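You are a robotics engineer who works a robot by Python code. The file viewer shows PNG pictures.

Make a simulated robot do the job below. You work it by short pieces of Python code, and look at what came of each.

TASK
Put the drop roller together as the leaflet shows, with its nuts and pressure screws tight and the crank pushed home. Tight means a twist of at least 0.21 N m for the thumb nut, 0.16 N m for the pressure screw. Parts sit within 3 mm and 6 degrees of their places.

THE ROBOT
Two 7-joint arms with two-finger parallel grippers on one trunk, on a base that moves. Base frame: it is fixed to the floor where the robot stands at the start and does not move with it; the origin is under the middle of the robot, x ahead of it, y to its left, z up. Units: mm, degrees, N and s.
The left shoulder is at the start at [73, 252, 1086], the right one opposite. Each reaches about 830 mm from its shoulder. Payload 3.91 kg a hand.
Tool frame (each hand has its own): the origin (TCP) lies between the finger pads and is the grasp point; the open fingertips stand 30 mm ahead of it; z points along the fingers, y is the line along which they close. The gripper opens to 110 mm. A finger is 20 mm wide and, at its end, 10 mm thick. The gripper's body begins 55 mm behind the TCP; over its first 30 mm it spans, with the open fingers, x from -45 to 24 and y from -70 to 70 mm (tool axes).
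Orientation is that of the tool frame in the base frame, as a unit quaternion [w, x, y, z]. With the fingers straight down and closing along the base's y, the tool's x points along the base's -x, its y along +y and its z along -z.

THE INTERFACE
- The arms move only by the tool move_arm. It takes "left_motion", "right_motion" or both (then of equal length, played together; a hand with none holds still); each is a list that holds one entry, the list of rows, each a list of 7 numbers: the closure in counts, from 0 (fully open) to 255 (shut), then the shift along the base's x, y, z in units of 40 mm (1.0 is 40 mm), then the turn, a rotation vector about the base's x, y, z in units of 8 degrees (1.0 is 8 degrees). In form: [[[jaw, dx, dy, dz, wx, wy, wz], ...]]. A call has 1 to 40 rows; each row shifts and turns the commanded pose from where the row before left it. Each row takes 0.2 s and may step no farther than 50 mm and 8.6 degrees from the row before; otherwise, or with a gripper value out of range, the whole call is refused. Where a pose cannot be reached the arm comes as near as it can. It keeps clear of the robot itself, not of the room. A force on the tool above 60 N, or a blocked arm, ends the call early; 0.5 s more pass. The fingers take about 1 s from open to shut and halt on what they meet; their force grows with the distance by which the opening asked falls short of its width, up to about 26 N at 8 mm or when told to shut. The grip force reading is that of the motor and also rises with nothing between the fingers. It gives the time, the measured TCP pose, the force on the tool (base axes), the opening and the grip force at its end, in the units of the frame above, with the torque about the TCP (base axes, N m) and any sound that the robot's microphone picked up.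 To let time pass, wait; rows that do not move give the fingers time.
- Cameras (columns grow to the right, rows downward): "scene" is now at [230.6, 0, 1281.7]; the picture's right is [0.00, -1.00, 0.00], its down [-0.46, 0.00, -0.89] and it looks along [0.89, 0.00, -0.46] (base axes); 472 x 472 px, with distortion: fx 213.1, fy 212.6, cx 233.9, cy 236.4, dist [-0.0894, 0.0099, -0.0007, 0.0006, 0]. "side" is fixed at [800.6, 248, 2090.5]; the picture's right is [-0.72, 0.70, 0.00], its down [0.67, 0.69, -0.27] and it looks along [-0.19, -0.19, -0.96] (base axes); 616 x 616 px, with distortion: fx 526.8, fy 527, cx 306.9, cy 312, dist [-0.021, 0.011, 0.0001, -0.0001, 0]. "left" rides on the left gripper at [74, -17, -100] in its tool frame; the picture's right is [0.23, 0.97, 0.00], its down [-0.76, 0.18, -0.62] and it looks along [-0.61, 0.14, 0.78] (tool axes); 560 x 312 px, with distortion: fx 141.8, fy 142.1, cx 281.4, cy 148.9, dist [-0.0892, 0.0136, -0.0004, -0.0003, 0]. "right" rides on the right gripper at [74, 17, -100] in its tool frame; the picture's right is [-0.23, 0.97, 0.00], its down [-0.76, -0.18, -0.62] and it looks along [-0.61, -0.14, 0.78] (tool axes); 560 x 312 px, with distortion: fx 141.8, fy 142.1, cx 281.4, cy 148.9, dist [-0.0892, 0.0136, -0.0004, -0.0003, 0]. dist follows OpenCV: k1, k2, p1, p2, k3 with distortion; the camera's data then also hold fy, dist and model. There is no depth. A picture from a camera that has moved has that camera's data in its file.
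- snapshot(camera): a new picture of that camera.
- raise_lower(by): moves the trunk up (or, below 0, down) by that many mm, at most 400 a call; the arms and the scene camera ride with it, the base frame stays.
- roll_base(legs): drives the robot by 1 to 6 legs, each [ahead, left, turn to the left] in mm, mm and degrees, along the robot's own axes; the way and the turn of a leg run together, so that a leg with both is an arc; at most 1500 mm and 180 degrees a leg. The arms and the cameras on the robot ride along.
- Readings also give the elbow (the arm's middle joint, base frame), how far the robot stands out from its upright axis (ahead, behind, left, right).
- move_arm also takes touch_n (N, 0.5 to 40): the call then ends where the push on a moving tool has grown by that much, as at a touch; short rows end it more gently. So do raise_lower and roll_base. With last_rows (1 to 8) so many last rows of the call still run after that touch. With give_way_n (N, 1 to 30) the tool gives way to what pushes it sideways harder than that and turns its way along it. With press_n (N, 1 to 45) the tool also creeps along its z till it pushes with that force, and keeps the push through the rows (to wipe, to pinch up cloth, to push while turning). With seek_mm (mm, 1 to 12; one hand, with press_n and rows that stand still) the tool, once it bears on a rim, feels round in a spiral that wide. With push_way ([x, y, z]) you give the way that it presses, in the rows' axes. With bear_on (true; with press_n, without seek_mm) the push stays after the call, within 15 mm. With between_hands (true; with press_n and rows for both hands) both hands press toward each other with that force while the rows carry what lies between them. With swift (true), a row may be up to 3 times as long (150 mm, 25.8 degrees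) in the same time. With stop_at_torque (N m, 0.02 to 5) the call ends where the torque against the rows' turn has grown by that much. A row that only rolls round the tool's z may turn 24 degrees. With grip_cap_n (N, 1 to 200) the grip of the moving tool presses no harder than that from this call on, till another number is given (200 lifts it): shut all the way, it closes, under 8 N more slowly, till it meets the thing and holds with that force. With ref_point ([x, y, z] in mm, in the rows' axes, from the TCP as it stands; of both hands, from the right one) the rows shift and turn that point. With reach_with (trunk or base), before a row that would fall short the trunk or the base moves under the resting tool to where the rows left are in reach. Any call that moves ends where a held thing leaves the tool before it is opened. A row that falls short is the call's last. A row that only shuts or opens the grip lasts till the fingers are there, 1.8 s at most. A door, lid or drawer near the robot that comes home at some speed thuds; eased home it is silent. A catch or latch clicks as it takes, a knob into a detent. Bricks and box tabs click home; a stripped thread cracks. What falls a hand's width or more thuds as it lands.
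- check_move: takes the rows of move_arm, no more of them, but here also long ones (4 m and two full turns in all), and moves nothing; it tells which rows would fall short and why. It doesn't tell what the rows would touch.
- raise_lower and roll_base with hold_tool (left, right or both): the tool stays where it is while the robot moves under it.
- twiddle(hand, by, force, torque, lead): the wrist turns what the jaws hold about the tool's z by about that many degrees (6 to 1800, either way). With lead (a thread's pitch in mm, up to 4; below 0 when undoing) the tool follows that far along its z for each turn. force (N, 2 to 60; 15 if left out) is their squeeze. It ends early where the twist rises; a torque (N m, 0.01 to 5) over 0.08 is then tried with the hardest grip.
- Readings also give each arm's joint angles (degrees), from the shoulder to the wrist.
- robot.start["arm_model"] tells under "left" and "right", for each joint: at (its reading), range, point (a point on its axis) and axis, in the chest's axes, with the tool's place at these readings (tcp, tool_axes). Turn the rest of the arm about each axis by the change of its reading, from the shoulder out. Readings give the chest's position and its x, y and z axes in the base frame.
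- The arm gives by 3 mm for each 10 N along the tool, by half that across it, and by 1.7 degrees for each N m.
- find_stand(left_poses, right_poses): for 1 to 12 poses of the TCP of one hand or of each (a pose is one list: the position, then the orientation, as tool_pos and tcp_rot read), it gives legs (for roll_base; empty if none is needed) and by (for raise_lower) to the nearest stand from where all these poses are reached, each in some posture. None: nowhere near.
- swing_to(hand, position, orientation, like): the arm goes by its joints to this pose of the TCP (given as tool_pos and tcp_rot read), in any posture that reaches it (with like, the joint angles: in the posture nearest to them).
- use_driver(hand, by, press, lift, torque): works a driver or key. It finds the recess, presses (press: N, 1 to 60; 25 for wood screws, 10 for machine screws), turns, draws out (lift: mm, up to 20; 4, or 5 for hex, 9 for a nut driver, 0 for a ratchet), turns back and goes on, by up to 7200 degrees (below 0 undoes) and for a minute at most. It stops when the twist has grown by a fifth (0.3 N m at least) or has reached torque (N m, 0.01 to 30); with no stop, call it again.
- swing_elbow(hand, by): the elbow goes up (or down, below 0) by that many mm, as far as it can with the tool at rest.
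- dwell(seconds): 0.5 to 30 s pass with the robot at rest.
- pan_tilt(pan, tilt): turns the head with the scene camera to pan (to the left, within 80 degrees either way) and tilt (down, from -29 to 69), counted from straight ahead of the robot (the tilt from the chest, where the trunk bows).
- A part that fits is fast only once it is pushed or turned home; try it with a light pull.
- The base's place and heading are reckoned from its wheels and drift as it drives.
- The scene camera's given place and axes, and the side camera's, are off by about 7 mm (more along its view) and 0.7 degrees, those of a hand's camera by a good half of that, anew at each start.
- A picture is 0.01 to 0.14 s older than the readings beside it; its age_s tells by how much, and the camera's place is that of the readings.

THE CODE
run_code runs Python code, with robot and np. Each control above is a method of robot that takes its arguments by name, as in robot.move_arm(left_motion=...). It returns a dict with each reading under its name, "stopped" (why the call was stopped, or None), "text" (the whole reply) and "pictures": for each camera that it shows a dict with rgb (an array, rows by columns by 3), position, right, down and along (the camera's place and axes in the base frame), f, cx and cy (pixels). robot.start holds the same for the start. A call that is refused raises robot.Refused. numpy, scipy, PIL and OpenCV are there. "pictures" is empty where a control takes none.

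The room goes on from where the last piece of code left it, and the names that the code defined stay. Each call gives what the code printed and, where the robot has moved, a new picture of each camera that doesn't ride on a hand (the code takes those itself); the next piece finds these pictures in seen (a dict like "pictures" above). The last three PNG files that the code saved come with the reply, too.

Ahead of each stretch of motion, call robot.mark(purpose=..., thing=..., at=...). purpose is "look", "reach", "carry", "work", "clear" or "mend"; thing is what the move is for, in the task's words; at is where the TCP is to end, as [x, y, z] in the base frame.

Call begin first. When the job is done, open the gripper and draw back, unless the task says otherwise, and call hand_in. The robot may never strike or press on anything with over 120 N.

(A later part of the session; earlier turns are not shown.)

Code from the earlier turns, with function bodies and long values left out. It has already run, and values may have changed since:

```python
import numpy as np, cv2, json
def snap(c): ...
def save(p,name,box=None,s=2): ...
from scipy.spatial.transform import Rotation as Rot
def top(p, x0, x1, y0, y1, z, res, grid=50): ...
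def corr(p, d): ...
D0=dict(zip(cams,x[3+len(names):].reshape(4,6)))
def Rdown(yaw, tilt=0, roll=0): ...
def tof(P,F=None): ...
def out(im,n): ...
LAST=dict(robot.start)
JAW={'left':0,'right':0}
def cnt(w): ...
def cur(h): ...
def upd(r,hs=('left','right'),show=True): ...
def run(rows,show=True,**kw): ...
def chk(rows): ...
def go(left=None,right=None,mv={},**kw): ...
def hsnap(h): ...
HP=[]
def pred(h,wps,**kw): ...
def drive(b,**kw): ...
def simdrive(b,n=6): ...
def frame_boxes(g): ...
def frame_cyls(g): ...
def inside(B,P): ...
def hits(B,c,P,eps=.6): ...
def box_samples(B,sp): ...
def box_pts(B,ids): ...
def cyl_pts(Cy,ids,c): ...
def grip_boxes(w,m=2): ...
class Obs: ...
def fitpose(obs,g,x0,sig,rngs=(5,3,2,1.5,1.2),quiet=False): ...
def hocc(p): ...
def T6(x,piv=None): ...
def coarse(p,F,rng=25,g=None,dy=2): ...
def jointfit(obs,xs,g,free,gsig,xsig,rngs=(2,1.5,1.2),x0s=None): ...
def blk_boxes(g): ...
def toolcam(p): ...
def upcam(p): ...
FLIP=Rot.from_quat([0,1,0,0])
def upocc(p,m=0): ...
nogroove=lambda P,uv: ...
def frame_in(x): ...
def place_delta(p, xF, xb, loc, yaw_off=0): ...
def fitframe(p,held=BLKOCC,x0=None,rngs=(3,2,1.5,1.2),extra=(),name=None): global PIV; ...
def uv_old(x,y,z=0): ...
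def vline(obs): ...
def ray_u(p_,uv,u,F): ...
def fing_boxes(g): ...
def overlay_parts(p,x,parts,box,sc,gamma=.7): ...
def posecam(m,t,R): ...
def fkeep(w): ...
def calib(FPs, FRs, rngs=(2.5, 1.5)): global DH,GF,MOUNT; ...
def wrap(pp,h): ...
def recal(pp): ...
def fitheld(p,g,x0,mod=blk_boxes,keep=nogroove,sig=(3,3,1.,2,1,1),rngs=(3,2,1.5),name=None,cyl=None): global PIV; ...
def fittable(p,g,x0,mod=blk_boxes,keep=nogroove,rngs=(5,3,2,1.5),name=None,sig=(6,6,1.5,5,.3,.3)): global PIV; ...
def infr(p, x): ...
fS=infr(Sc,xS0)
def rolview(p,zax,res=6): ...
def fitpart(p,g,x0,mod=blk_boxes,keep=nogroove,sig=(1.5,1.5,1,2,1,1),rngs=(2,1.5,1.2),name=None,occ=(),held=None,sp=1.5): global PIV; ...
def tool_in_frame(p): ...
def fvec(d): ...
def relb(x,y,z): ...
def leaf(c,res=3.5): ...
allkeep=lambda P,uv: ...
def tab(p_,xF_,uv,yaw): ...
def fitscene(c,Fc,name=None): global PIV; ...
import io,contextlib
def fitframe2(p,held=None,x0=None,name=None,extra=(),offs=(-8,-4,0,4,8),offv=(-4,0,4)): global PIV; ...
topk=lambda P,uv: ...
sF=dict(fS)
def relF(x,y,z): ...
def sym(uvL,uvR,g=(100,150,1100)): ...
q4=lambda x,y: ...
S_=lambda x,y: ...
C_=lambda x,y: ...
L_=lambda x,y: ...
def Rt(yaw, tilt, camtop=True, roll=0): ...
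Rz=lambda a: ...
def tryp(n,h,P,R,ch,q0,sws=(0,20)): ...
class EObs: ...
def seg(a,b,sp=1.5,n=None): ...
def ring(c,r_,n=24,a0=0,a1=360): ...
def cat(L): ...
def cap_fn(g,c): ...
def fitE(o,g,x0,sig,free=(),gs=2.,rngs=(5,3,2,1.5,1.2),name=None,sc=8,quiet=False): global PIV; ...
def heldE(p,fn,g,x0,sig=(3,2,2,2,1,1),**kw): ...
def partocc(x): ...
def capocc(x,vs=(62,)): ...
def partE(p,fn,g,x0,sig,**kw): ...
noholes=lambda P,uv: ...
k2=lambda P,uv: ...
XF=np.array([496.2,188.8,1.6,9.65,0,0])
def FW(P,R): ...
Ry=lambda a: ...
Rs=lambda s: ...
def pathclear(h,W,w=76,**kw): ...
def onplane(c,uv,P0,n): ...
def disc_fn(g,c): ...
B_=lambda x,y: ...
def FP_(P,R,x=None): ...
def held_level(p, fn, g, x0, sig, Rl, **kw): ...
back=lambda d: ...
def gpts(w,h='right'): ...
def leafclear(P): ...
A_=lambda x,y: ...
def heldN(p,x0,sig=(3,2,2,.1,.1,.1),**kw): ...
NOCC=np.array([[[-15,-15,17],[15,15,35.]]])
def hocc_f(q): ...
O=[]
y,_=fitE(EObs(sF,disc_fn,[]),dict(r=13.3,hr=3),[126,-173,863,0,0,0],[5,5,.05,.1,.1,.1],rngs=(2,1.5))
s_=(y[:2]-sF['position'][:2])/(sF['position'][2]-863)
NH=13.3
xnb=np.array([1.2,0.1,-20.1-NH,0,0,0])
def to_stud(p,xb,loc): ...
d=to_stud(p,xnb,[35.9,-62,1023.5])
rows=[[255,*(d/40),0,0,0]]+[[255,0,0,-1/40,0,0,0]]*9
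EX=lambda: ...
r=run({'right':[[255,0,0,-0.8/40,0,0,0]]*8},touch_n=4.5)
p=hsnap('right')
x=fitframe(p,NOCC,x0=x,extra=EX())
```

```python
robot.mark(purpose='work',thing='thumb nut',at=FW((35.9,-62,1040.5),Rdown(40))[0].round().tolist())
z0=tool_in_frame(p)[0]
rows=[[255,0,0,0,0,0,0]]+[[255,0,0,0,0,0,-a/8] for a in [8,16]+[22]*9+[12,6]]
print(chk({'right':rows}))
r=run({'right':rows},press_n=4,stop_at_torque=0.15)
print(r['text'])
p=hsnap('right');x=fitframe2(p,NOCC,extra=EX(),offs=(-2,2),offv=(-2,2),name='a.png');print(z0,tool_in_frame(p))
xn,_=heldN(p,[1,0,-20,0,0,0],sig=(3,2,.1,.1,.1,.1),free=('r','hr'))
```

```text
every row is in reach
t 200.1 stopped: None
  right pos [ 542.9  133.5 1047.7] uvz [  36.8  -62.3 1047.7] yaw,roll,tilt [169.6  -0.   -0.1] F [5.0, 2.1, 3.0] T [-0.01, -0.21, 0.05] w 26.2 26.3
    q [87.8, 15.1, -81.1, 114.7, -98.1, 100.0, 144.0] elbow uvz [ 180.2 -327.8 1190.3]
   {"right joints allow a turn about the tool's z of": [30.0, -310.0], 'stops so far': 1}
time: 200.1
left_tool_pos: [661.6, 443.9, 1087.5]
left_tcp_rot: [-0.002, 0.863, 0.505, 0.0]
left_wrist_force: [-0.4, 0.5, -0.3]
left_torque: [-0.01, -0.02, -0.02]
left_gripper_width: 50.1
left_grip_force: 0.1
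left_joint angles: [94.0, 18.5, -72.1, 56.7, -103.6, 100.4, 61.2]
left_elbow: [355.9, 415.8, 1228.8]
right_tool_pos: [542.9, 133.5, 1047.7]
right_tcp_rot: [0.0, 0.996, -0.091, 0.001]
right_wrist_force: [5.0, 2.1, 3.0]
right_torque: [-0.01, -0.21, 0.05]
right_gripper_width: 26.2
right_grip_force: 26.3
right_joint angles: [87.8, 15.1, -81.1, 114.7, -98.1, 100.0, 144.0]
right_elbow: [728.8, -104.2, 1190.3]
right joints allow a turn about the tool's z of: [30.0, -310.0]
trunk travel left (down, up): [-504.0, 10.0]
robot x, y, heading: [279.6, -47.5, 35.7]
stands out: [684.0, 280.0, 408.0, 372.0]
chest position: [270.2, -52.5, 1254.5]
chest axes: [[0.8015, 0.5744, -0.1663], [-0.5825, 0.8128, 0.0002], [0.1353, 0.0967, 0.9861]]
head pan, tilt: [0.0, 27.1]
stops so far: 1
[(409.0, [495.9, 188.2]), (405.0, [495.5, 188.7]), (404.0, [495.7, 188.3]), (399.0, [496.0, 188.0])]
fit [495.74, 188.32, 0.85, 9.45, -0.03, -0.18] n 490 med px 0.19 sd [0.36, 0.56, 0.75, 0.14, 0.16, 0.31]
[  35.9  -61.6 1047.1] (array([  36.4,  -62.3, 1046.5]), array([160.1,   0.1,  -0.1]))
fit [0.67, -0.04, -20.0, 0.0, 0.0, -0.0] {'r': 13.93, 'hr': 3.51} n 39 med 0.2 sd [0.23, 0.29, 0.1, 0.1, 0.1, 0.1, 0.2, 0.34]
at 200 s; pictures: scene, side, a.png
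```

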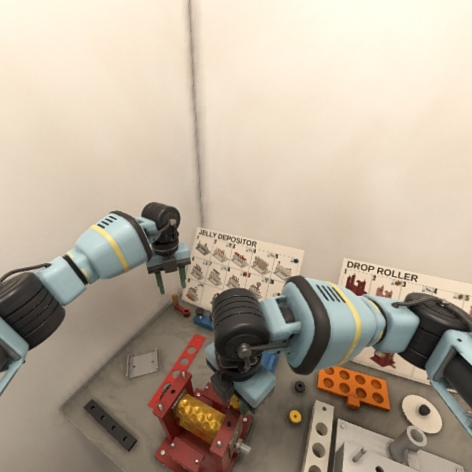

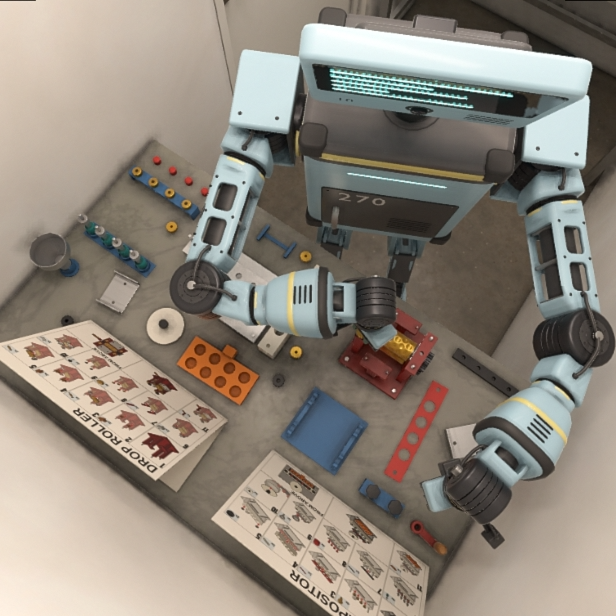

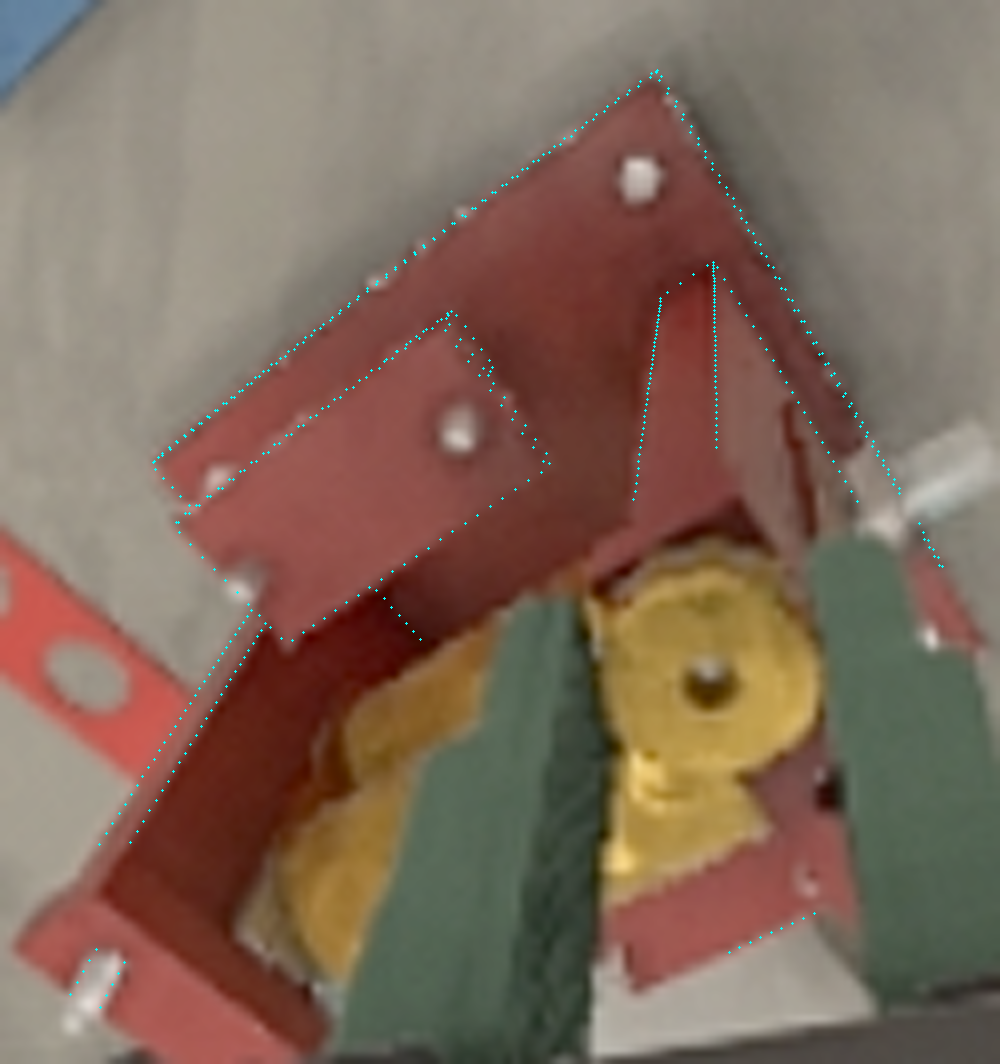

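```python
j=cnt(35)
rows=[[j,0,0,.7/40,0,0,0],[j,0,0,0,0,0,0]]+[[j,0,0,0,0,0,a/8] for a in [12]+[23.5]*9+[16.5]]
r=run({'right':rows})
t0_=r['time']
r=upd(robot.twiddle(hand='right',by=1080,force=15,torque=0.3,lead=1.0),('right',));JAW['right']=cnt(LAST['right_gripper_width'])
print(r['text'][-500:],r['time']-t0_)
p=hsnap('right');x=fitframe2(p,NOCC,extra=EX(),offs=(-2,2),offv=(-2,2));print(tool_in_frame(p))
xn,_=partE(p,disc_fn,dict(r=13.35,hr=3.1),[35.9,-62,1023,0,0,0],[.2,.2,3,.1,.1,.1],rngs=(3,2,1.5),name='b.png',sc=18)
save(p,'a.png',box=(220,60,350,190),s=8)
```

```text
t 203.4 stopped: None
  right pos [ 539.9  134.3 1046.9] uvz [  33.9  -61.1 1046.9] yaw,roll,tilt [49.9 -0.2  0.2] F [0.1, 0.8, 0.1] T [0.02, 0.01, -0.04] w 35.5 0.1
    q [94.6, 15.6, -87.9, 114.9, -94.1, 92.7, -95.2] elbow uvz [ 187.2 -329.1 1222.1]
   {"right joints allow a turn about the tool's z of": [270.0, -70.0], 'stops so far': 1}
t 261.0 stopped: None
  right pos [ 542.8  135.2 1041.6] uvz [  37.   -60.7 1041.6] yaw,roll,tilt [-131.2   -0.2   -0.2] F [0.0, 1.1, 0.2] T [0.0, -0.01, 0.04] w 41.9 0.0
    q [85.6, 15.0, -80.0, 114.7, -100.1, 101.1, 84.4] elbow uvz [ 179. -327. 1176.]
   {'left_mean force': [-0.11, -0.01, 0.01], 'right_mean force': [0.06, 0.09, 0.19], 'stops so far': 1, 'fingers rolled': 1080.0, 'strokes': 7}
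 -0.01, 0.04]
right_gripper_width: 41.9
right_grip_force: 0.0
right_joint angles: [85.6, 15.0, -80.0, 114.7, -100.1, 101.1, 84.4]
right_elbow: [727.5, -103.6, 1176.0]
trunk travel left (down, up): [-504.0, 10.0]
robot x, y, heading: [279.6, -47.5, 35.7]
stands out: [683.0, 280.0, 408.0, 372.0]
chest position: [269.7, -52.6, 1254.5]
chest axes: [[0.8015, 0.5744, -0.166], [-0.5825, 0.8128, 0.0], [0.1349, 0.0967, 0.9861]]
head pan, tilt: [0.0, 27.1]
stops so far: 1
fingers rolled: 1080.0
strokes: 7 57.599999999999994
[(409.0, [496.3, 188.7]), (404.0, [496.1, 188.7]), (401.0, [496.3, 188.7]), (400.0, [496.1, 188.7])]
fit [496.17, 188.68, 1.28, 9.74, -0.12, 0.12] n 457 med px 0.18 sd [0.2, 0.21, 0.57, 0.14, 0.11, 0.17]
(array([  36.2,  -61.7, 1041.1]), array([-141. ,    0.1,   -0.1]))
fit [35.86, -62.01, 1024.16, -0.0, -0.0, 0.0] {} n 52 med 0.24 sd [0.21, 0.16, 0.48, 0.1, 0.1, 0.1]
at 261 s; pictures: scene, side, b.png, a.png
```

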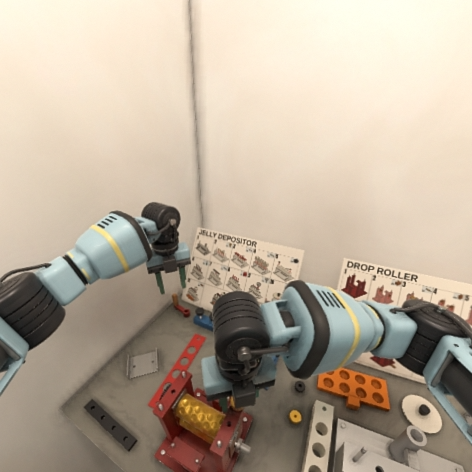

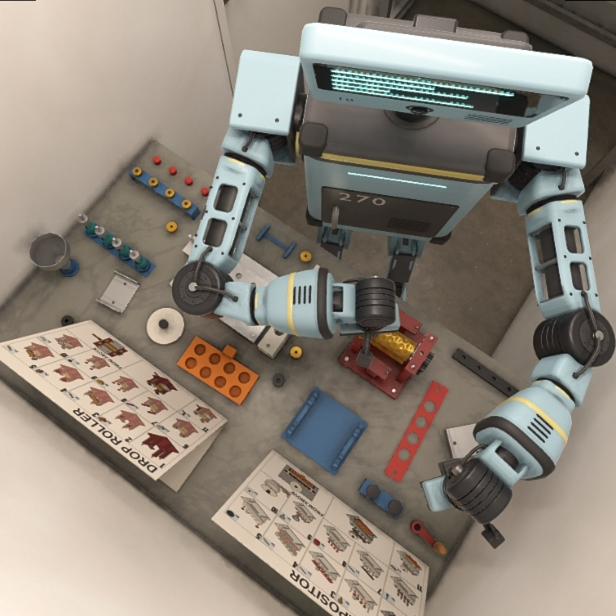

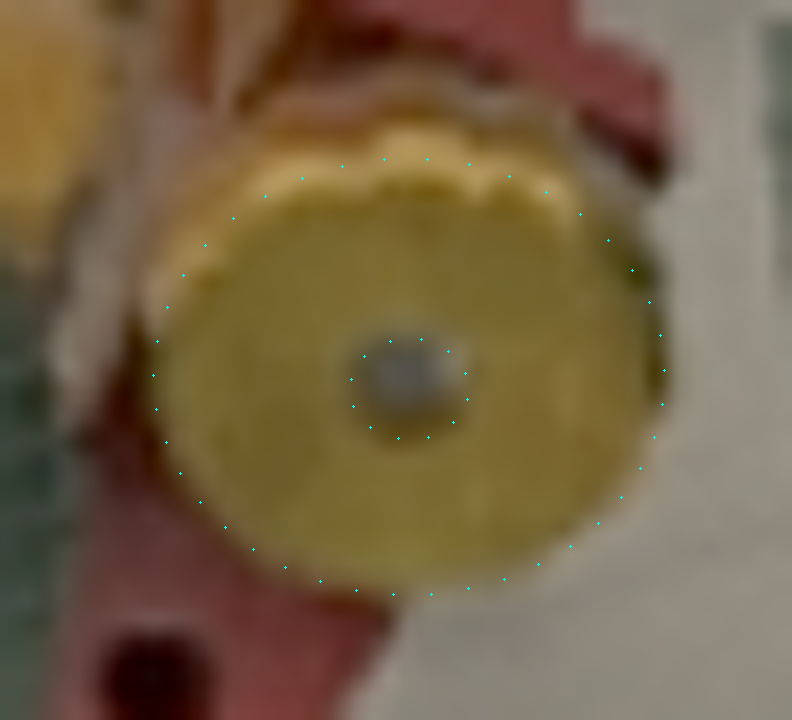

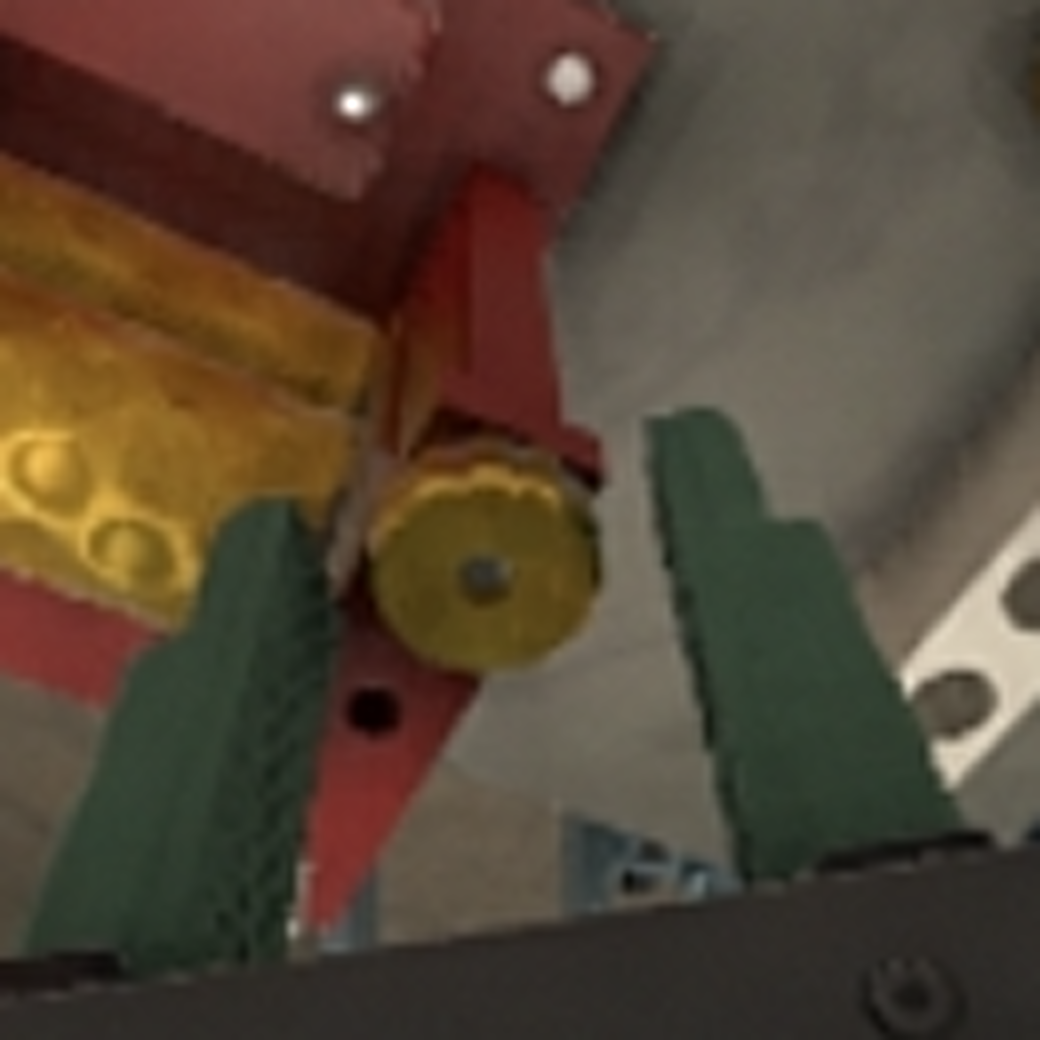

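```python
def spin(tot,mx=23.5):
    s=np.sign(tot);tot=abs(tot);n=int(np.ceil(tot/mx+1.0));w=np.ones(n);w[0]=.5;w[-1]=.5
    return s*tot*w/w.sum()
J7=lambda h:LAST[h+'_joint angles'][6]
def back_to(h,j7,wopen,wclose,dz=0):
    # open, swing the wrist back to j7, shut lightly
    jo=cnt(wopen);rows=[]
    if JAW[h]>jo: rows+=[[jo,0,0,0,0,0,0]]
    a=spin(J7(h)-j7);rows+=[[jo,0,0,0,0,0,b/8] for b in a]+[[cnt(wclose),0,0,0,0,0,0]]
    if dz: rows[-1][3]=dz/40
    t=chk({h:rows})
    if 'every row' not in t: print('NOT RUN',t);return None
    return run({h:rows},show=False)
def turn(h,deg,tq=0.1,mx=23.5,**kw):
    rows=[[JAW[h],0,0,0,0,0,-b/8] for b in spin(deg,mx)];t=chk({h:rows})
    if 'every row' not in t: print('NOT RUN',t);return None
    a=J7(h);r=run({h:rows},show=False,stop_at_torque=tq,**kw)
    print('t',r['time'],'turned',round(J7(h)-a),'j7',J7(h),'j6',LAST[h+'_joint angles'][5],'z',r[h+'_tool_pos'][2],'F',r[h+'_wrist_force'],'T',r[h+'_torque'],'w',r[h+'_gripper_width'],r[h+'_grip_force'],'el',tof(r[h+'_elbow']).round(),r['stopped'],{k:v for k,v in r.items() if 'sound' in k or 'heard' in k})
    return r
def nutz(h,uv,z0,name=None,held=None,g=None,fn=disc_fn):
    p=hsnap(h)
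    with contextlib.redirect_stdout(io.StringIO()):
        fitframe2(p,NOCC if held is None else held,extra=EX(),offs=(-2,2),offv=(-2,2))
        xn,_=partE(p,fn,dict(r=13.35,hr=3.1) if g is None else g,[uv[0],uv[1],z0,0,0,0],[.2,.2,3,.1,.1,.1],rngs=(3,2,1.5),name=name,sc=16)
    print('  top z',round(xn[2],1),'tool',tool_in_frame(p)[0].round(1));return p,xn[2]
for k in range(2):
    r=back_to('right',-145,36,23.3)
    if r is None: break
    r=turn('right',290)
    if r is None or r['stopped']: break
    p,zn=nutz('right',(35.9,-62),1023,name='a.png')
```

```text
t 266.3 turned 127 j7 -16.9 j6 94.8 z 1042.0 F [-0.5, -0.1, 0.1] T [0.0, 0.01, -0.04] w 27.4 12.3 el [ 184. -330. 1211.] stopped in row 8 (right hand): the torque grew by the amount asked; the commanded pose is now the measured one {}
at 266 s; pictures: scene, side
```

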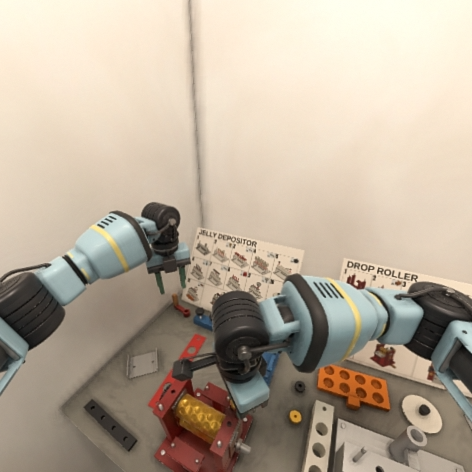

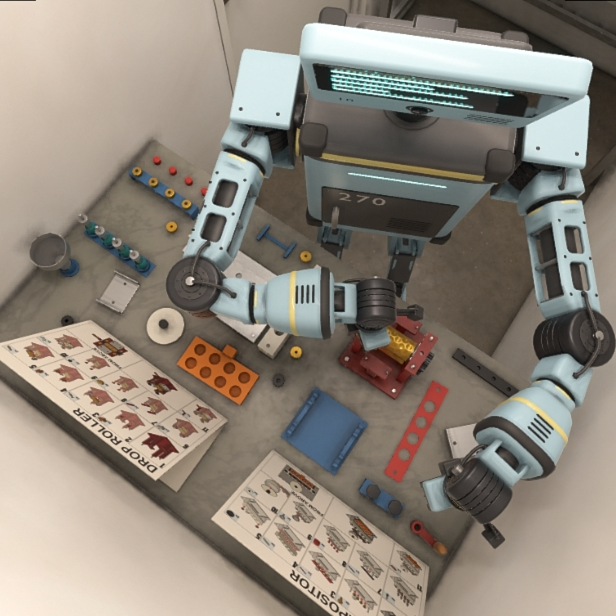

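```python
p,zn=nutz('right',(35.9,-62),1023,name='a.png')
c=corr(snap('scene'),D0['scene']);save(c,'b.png',box=(200,370,290,460),s=10)
save(p,'c.png',box=(220,60,350,190),s=8)
```

```text
top z 1025.3 tool [  34.8  -63.  1041.5]
at 266 s; pictures: a.png, b.png, c.png
```

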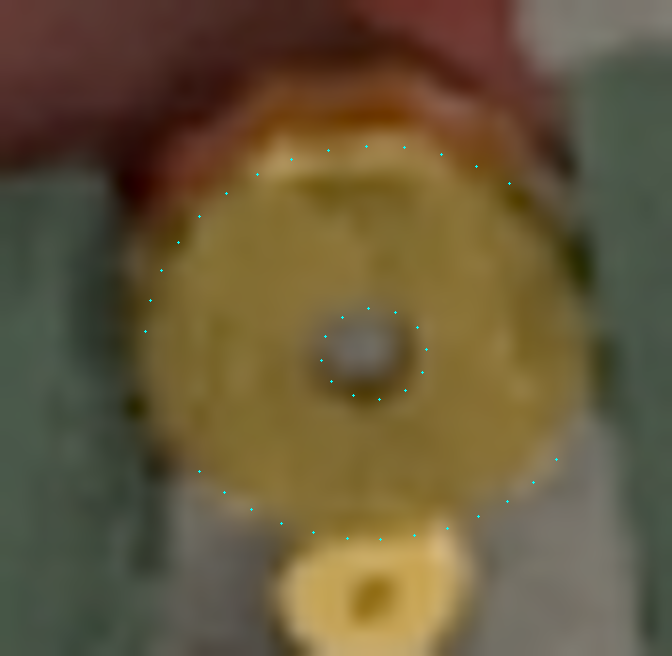

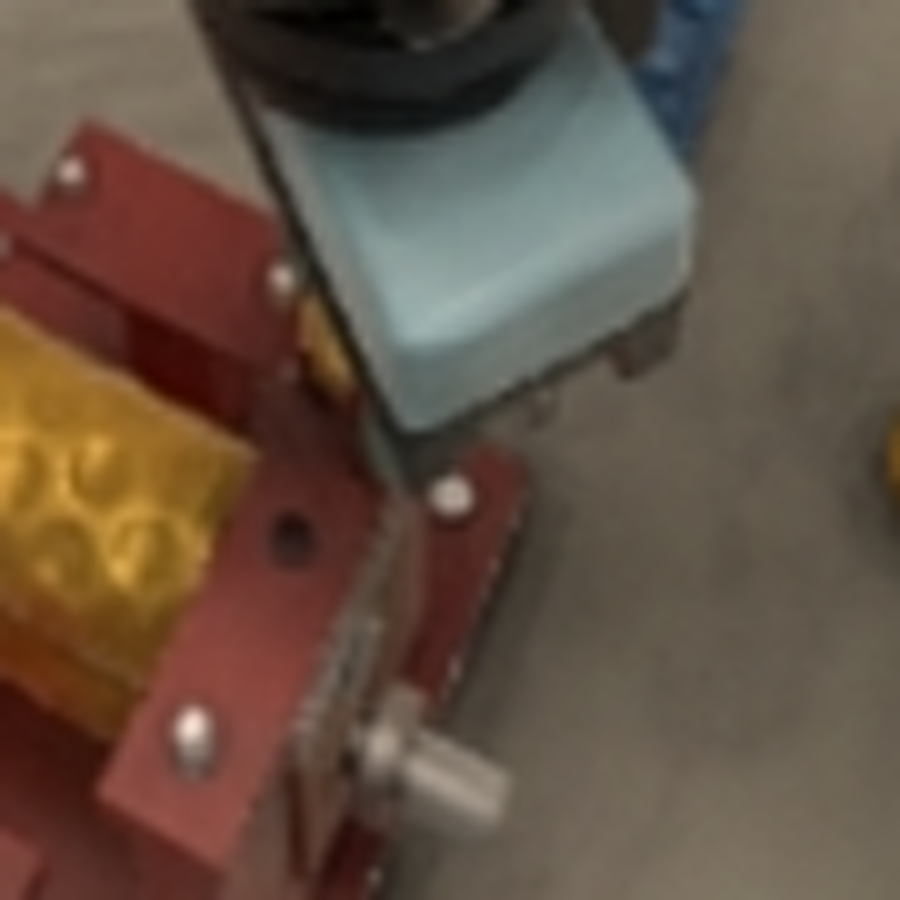

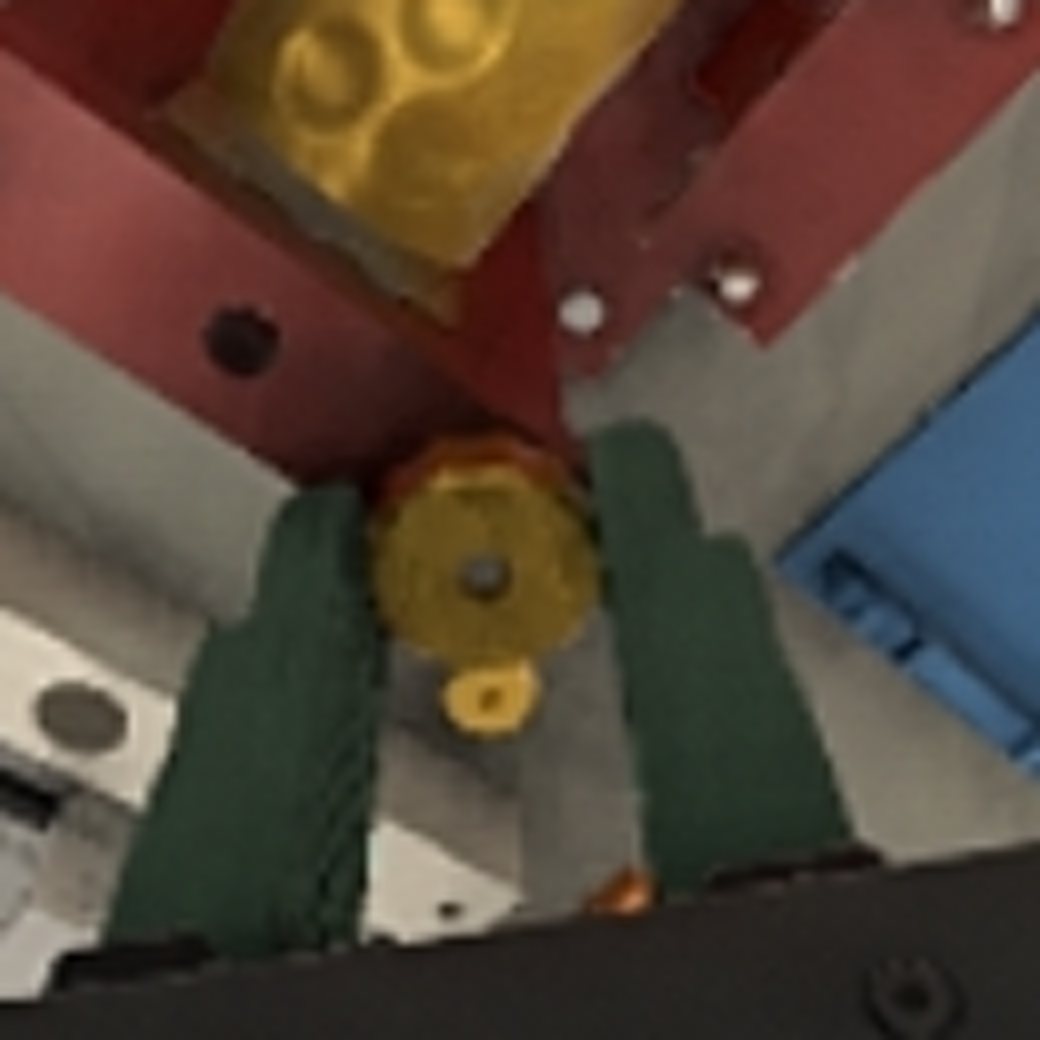

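```python
def twid(h,by,tq,lead,force=15):
    t0_=LAST['time'];r=upd(robot.twiddle(hand=h,by=by,force=force,torque=tq,lead=lead),(h,));JAW[h]=cnt(LAST[h+'_gripper_width'])
    print('took',round(r['time']-t0_,1),'|',r['text'].split('head pan, tilt')[1]);return r
r=twid('right',150,0.3,1.0)
p,zn=nutz('right',(35.9,-62),1023,name='a.png')
```

```text
t 274.0 stopped: None
  right pos [ 541.9  134.9 1041.7] uvz [  36.   -60.8 1041.7] yaw,roll,tilt [-179.1   -0.     0.1] F [0.5, 0.1, -0.1] T [-0.01, -0.03, 0.0] w 41.7 0.0
    q [82.8, 14.4, -77.3, 114.6, -101.6, 104.0, 131.7] elbow uvz [ 173.6 -330.8 1161.9]
   {'left_mean force': [0.03, 0.08, 0.09], 'right_mean force': [0.07, -0.05, 0.44], 'stops so far': 1, 'fingers rolled': 150.0, 'strokes': 2}
took 7.7 | : [0.0, 27.1]
stops so far: 1
fingers rolled: 150.0
strokes: 2
  top z 1022.9 tool [  36.1  -62.2 1040.2]
at 274 s; pictures: scene, side, a.png
```

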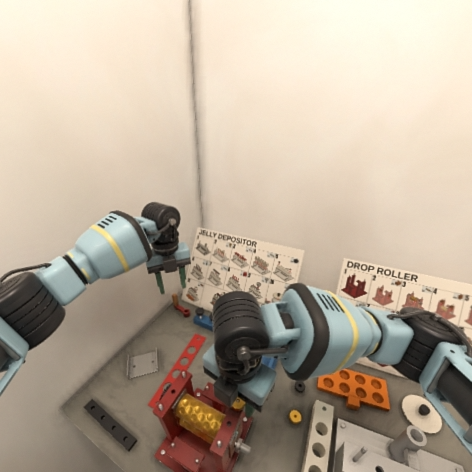

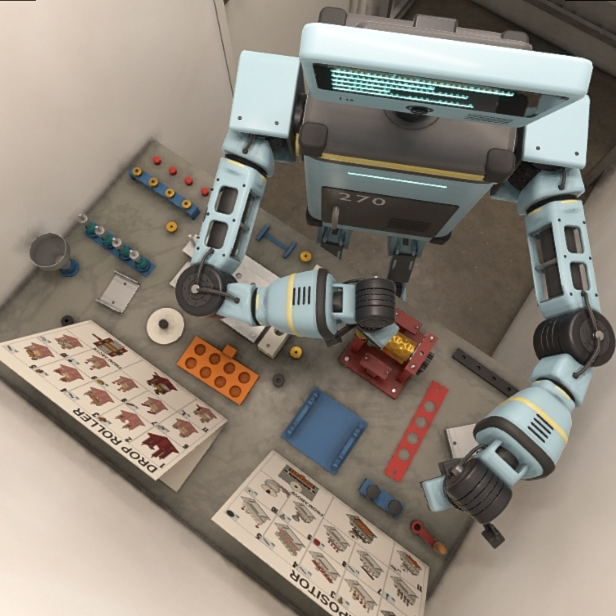

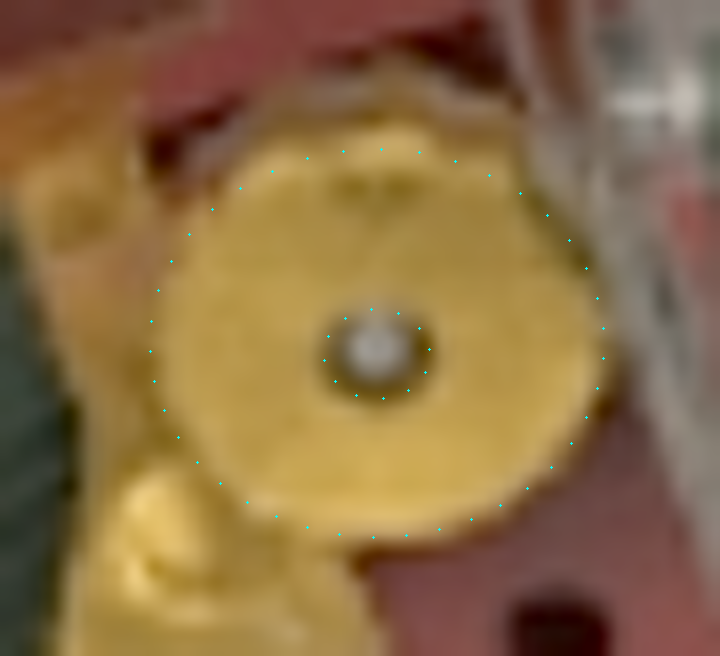

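```python
for k in range(3):
    r=back_to('right',-150,36,23.3)
    if r is None: break
    r=turn('right',285,tq=0.17)
    if r is None: break
    p,zn=nutz('right',(35.9,-62),1022,name='a.png')
    if r['stopped']: break
```

```text
t 279.1 turned 50 j7 -98.6 j6 90.7 z 1041.8 F [0.2, 0.5, 0.1] T [0.02, 0.02, 0.0] w 27.2 10.9 el [ 187. -332. 1229.] stopped in row 4 (right hand): the torque grew by the amount asked; the commanded pose is now the measured one {}
  top z 1023.0 tool [  35.3  -61.6 1040.2]
at 279 s; pictures: scene, side, a.png
```

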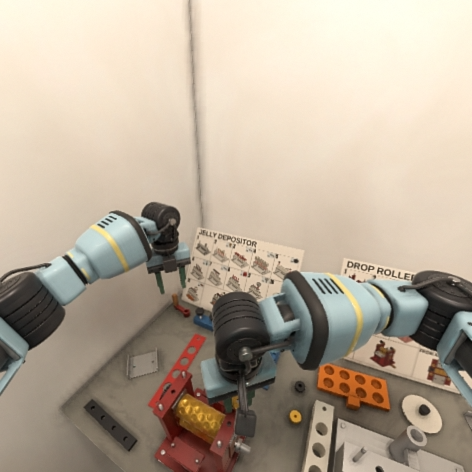

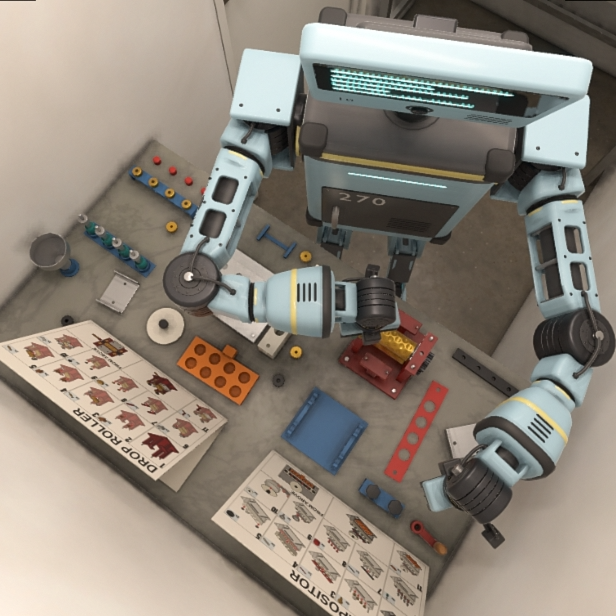

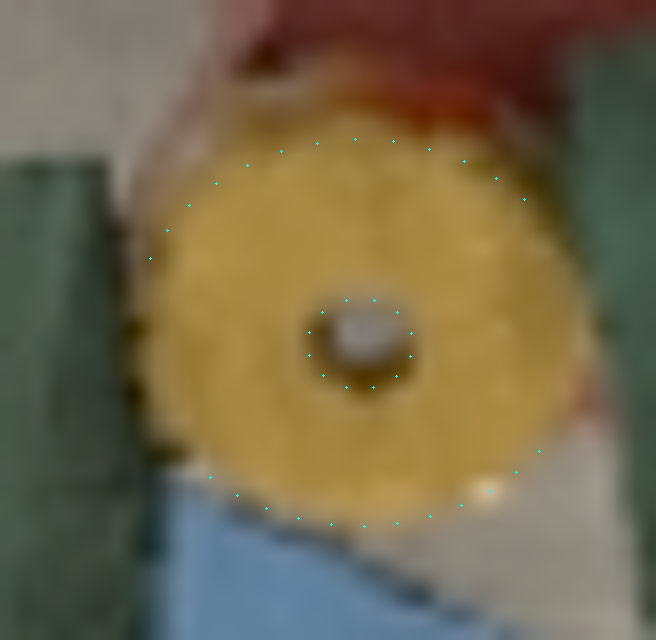

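```python
r=run({'right':[[255,0,0,0,0,0,0]]},show=False);print(r['right_torque'],r['right_gripper_width'],J7('right'))
for k in range(8):
    r=run({'right':[[255,0,0,0,0,0,-1/8]]},show=False);print(r['time'],r['right_torque'],r['right_wrist_force'],r['right_gripper_width'],J7('right'),[ (k_,v) for k_,v in r.items() if 'sound' in k_])
    if r['right_torque'][2]>0.26: break
```

```text
[-0.08, -0.06, 0.04] 26.9 -98.7
280.1 [-0.08, -0.09, 0.33] [0.6, -0.2, 0.6] 26.8 -98.3 []
at 280 s; pictures: scene, side
```

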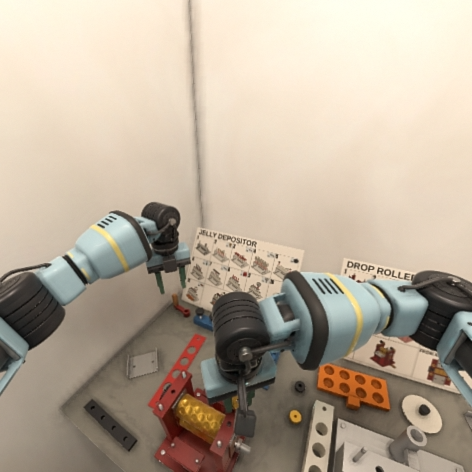

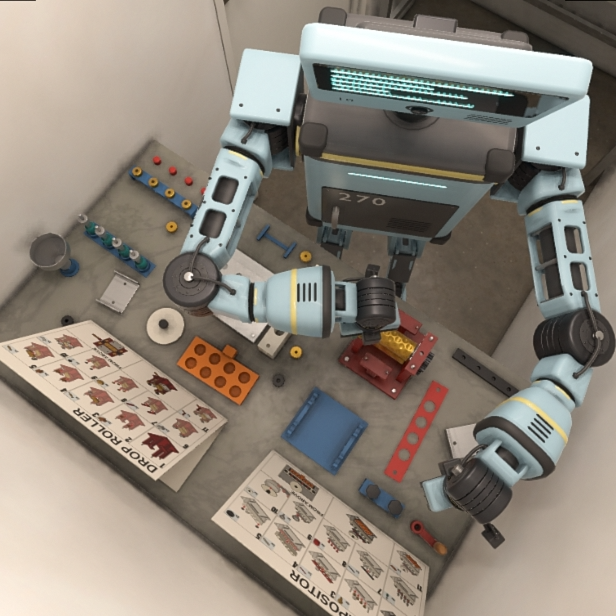

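```python
out(top(fS,40,260,-330,-80,865,4.5),'a.png')
out(top(fS,40,260,-330,-80,885,4.5),'b.png')
```

```text
at 280 s; pictures: a.png, b.png
```

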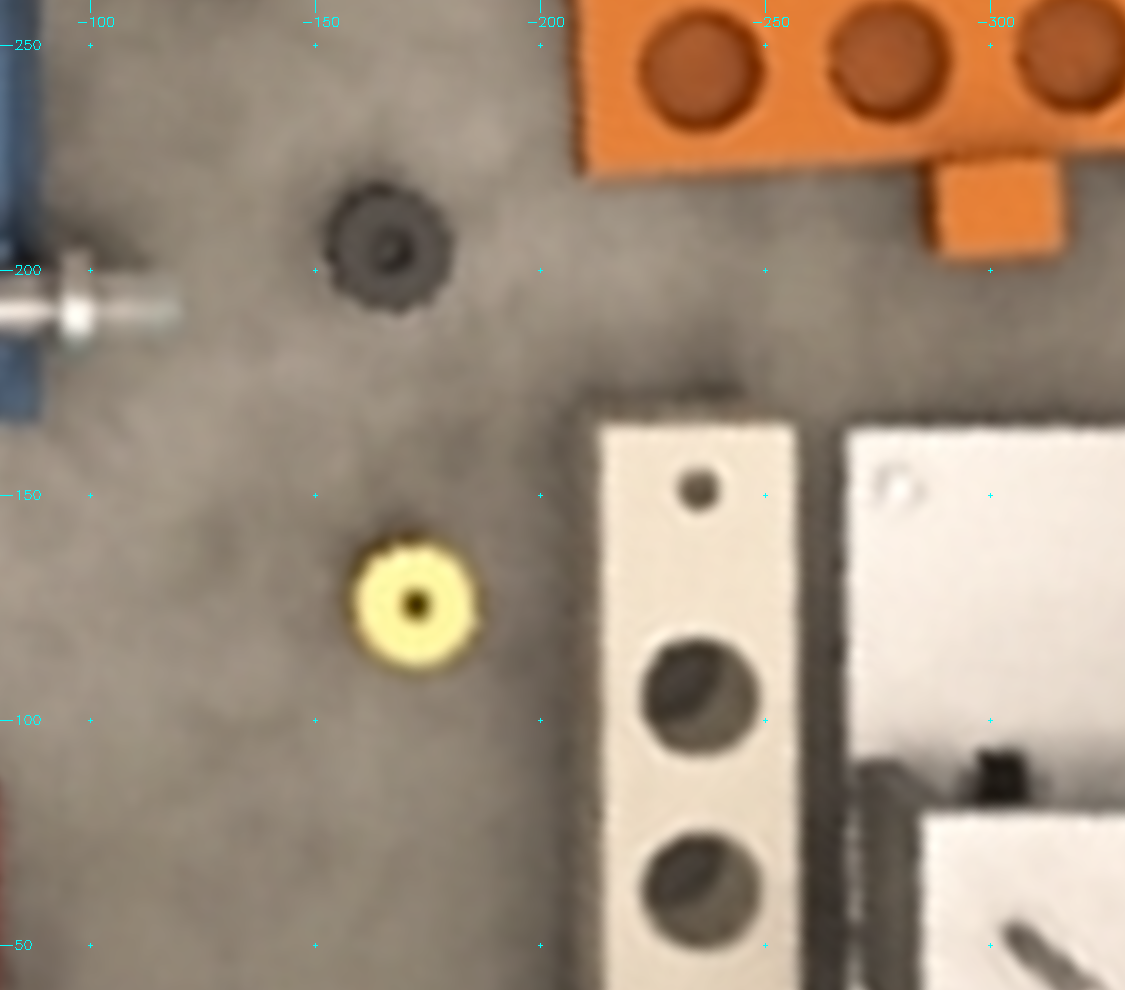

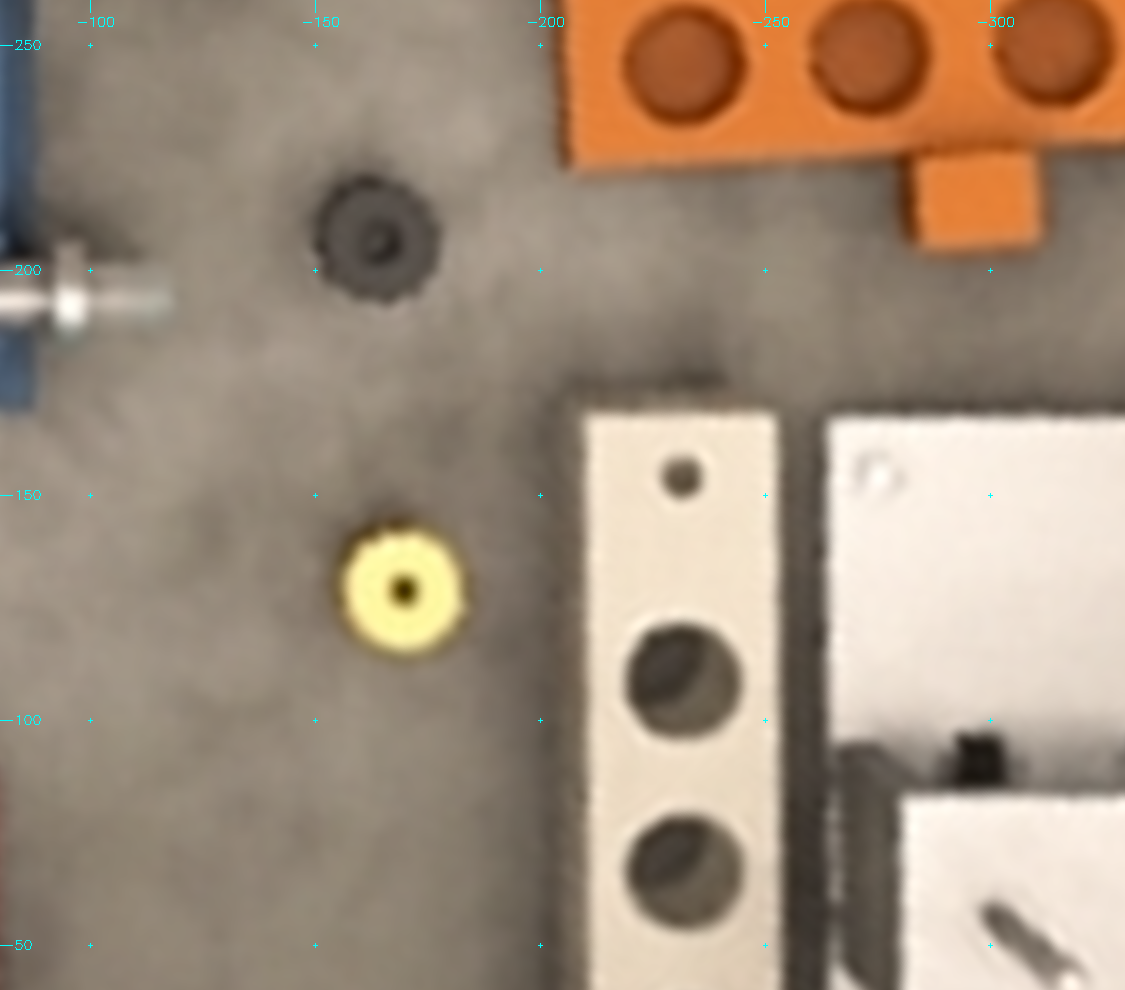

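```python
robot.mark(purpose='clear',thing='thumb nut',at=FW((36,-62,1065),Rdown(45))[0].round().tolist())
j=cnt(38)
r=run({'right':[[j,0,0,0,0,0,1/8],[j,0,0,.15,0,0,0],[j,0,0,.3,0,0,0],[j,0,0,.15,0,0,0]]})
p,zn=nutz('right',(35.9,-62),1022,name='b.png',held=np.array([[[0,0,0],[.1,.1,.1]]]));pN1=p
save(p,'c.png',box=(220,20,380,170),s=7)
W=[FW((80,-118,1060),Rdown(50)),FW((122,-169,1000),Rdown(55)),FW((125.3,-172.7,915),Rdown(55))]
Q,E=pred('right',W)
robot.mark(purpose='reach',thing='thumb nut',at=FW((125.3,-172.7,884),Rdown(55))[0].round().tolist())
r=go(right=W)
p=hsnap('right');pm1=p;pf=infr(p,XF);tF,RFm=frame_in(XF)
print('tool in frame',RFm.inv().apply(p['tp']-tF))
GN=dict(r=13.35,hr=3.1)
xn,g_=fitE(EObs(pf,disc_fn,[]),GN,[125.3,-172.7,864,0,0,0],[4,4,.1,.1,.1,.1],free=('r','hr'),name='a.png',sc=20)
```

```text
t 281.2 stopped: None
  right pos [ 541.4  135.  1065.3] uvz [  35.5  -60.6 1065.3] yaw,roll,tilt [53.2 -0.   0.3] F [-0.2, 0.1, 0.3] T [0.0, 0.02, 0.02] w 37.9 0.0
    q [97.8, 15.8, -87.5, 115.0, -90.9, 92.5, -98.6] elbow uvz [ 188.2 -329.7 1243.9]
   {"right joints allow a turn about the tool's z of": [270.0, -70.0], 'stops so far': 1}
  top z 1023.0 tool [  35.5  -61.8 1064. ]
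right elbow v range -469.0 -349.0 z min 1172.0 end [ 184.9 -468.6 1171.6] q end [  83.8   38.9  -98.4  117.  -109.5   79.7 -128.2] margin [72. 42. 49. 22. 54. 23. 44.]
t 283.2 stopped: None
  right pos [649.1  38.6 916.4] uvz [ 125.6 -173.7  916.4] yaw,roll,tilt [64.7  0.2 -0. ] F [0.2, 0.9, 0.0] T [-0.02, -0.01, 0.01] w 37.9 0.1
    q [83.9, 38.9, -98.4, 117.0, -109.3, 79.6, -128.4] elbow uvz [ 185.  -464.2 1171.3]
   {"right joints allow a turn about the tool's z of": [320.0, -50.0], 'stops so far': 1}
tool in frame [ 125.  -174.5  913.9]
fit [125.45, -172.89, 864.0, -0.0, 0.0, -0.0] {'r': 13.51, 'hr': 3.05} n 52 med 0.17 sd [0.27, 0.28, 0.1, 0.1, 0.1, 0.1, 0.22, 0.36]
at 283 s; pictures: scene, side, b.png, c.png, a.png
```

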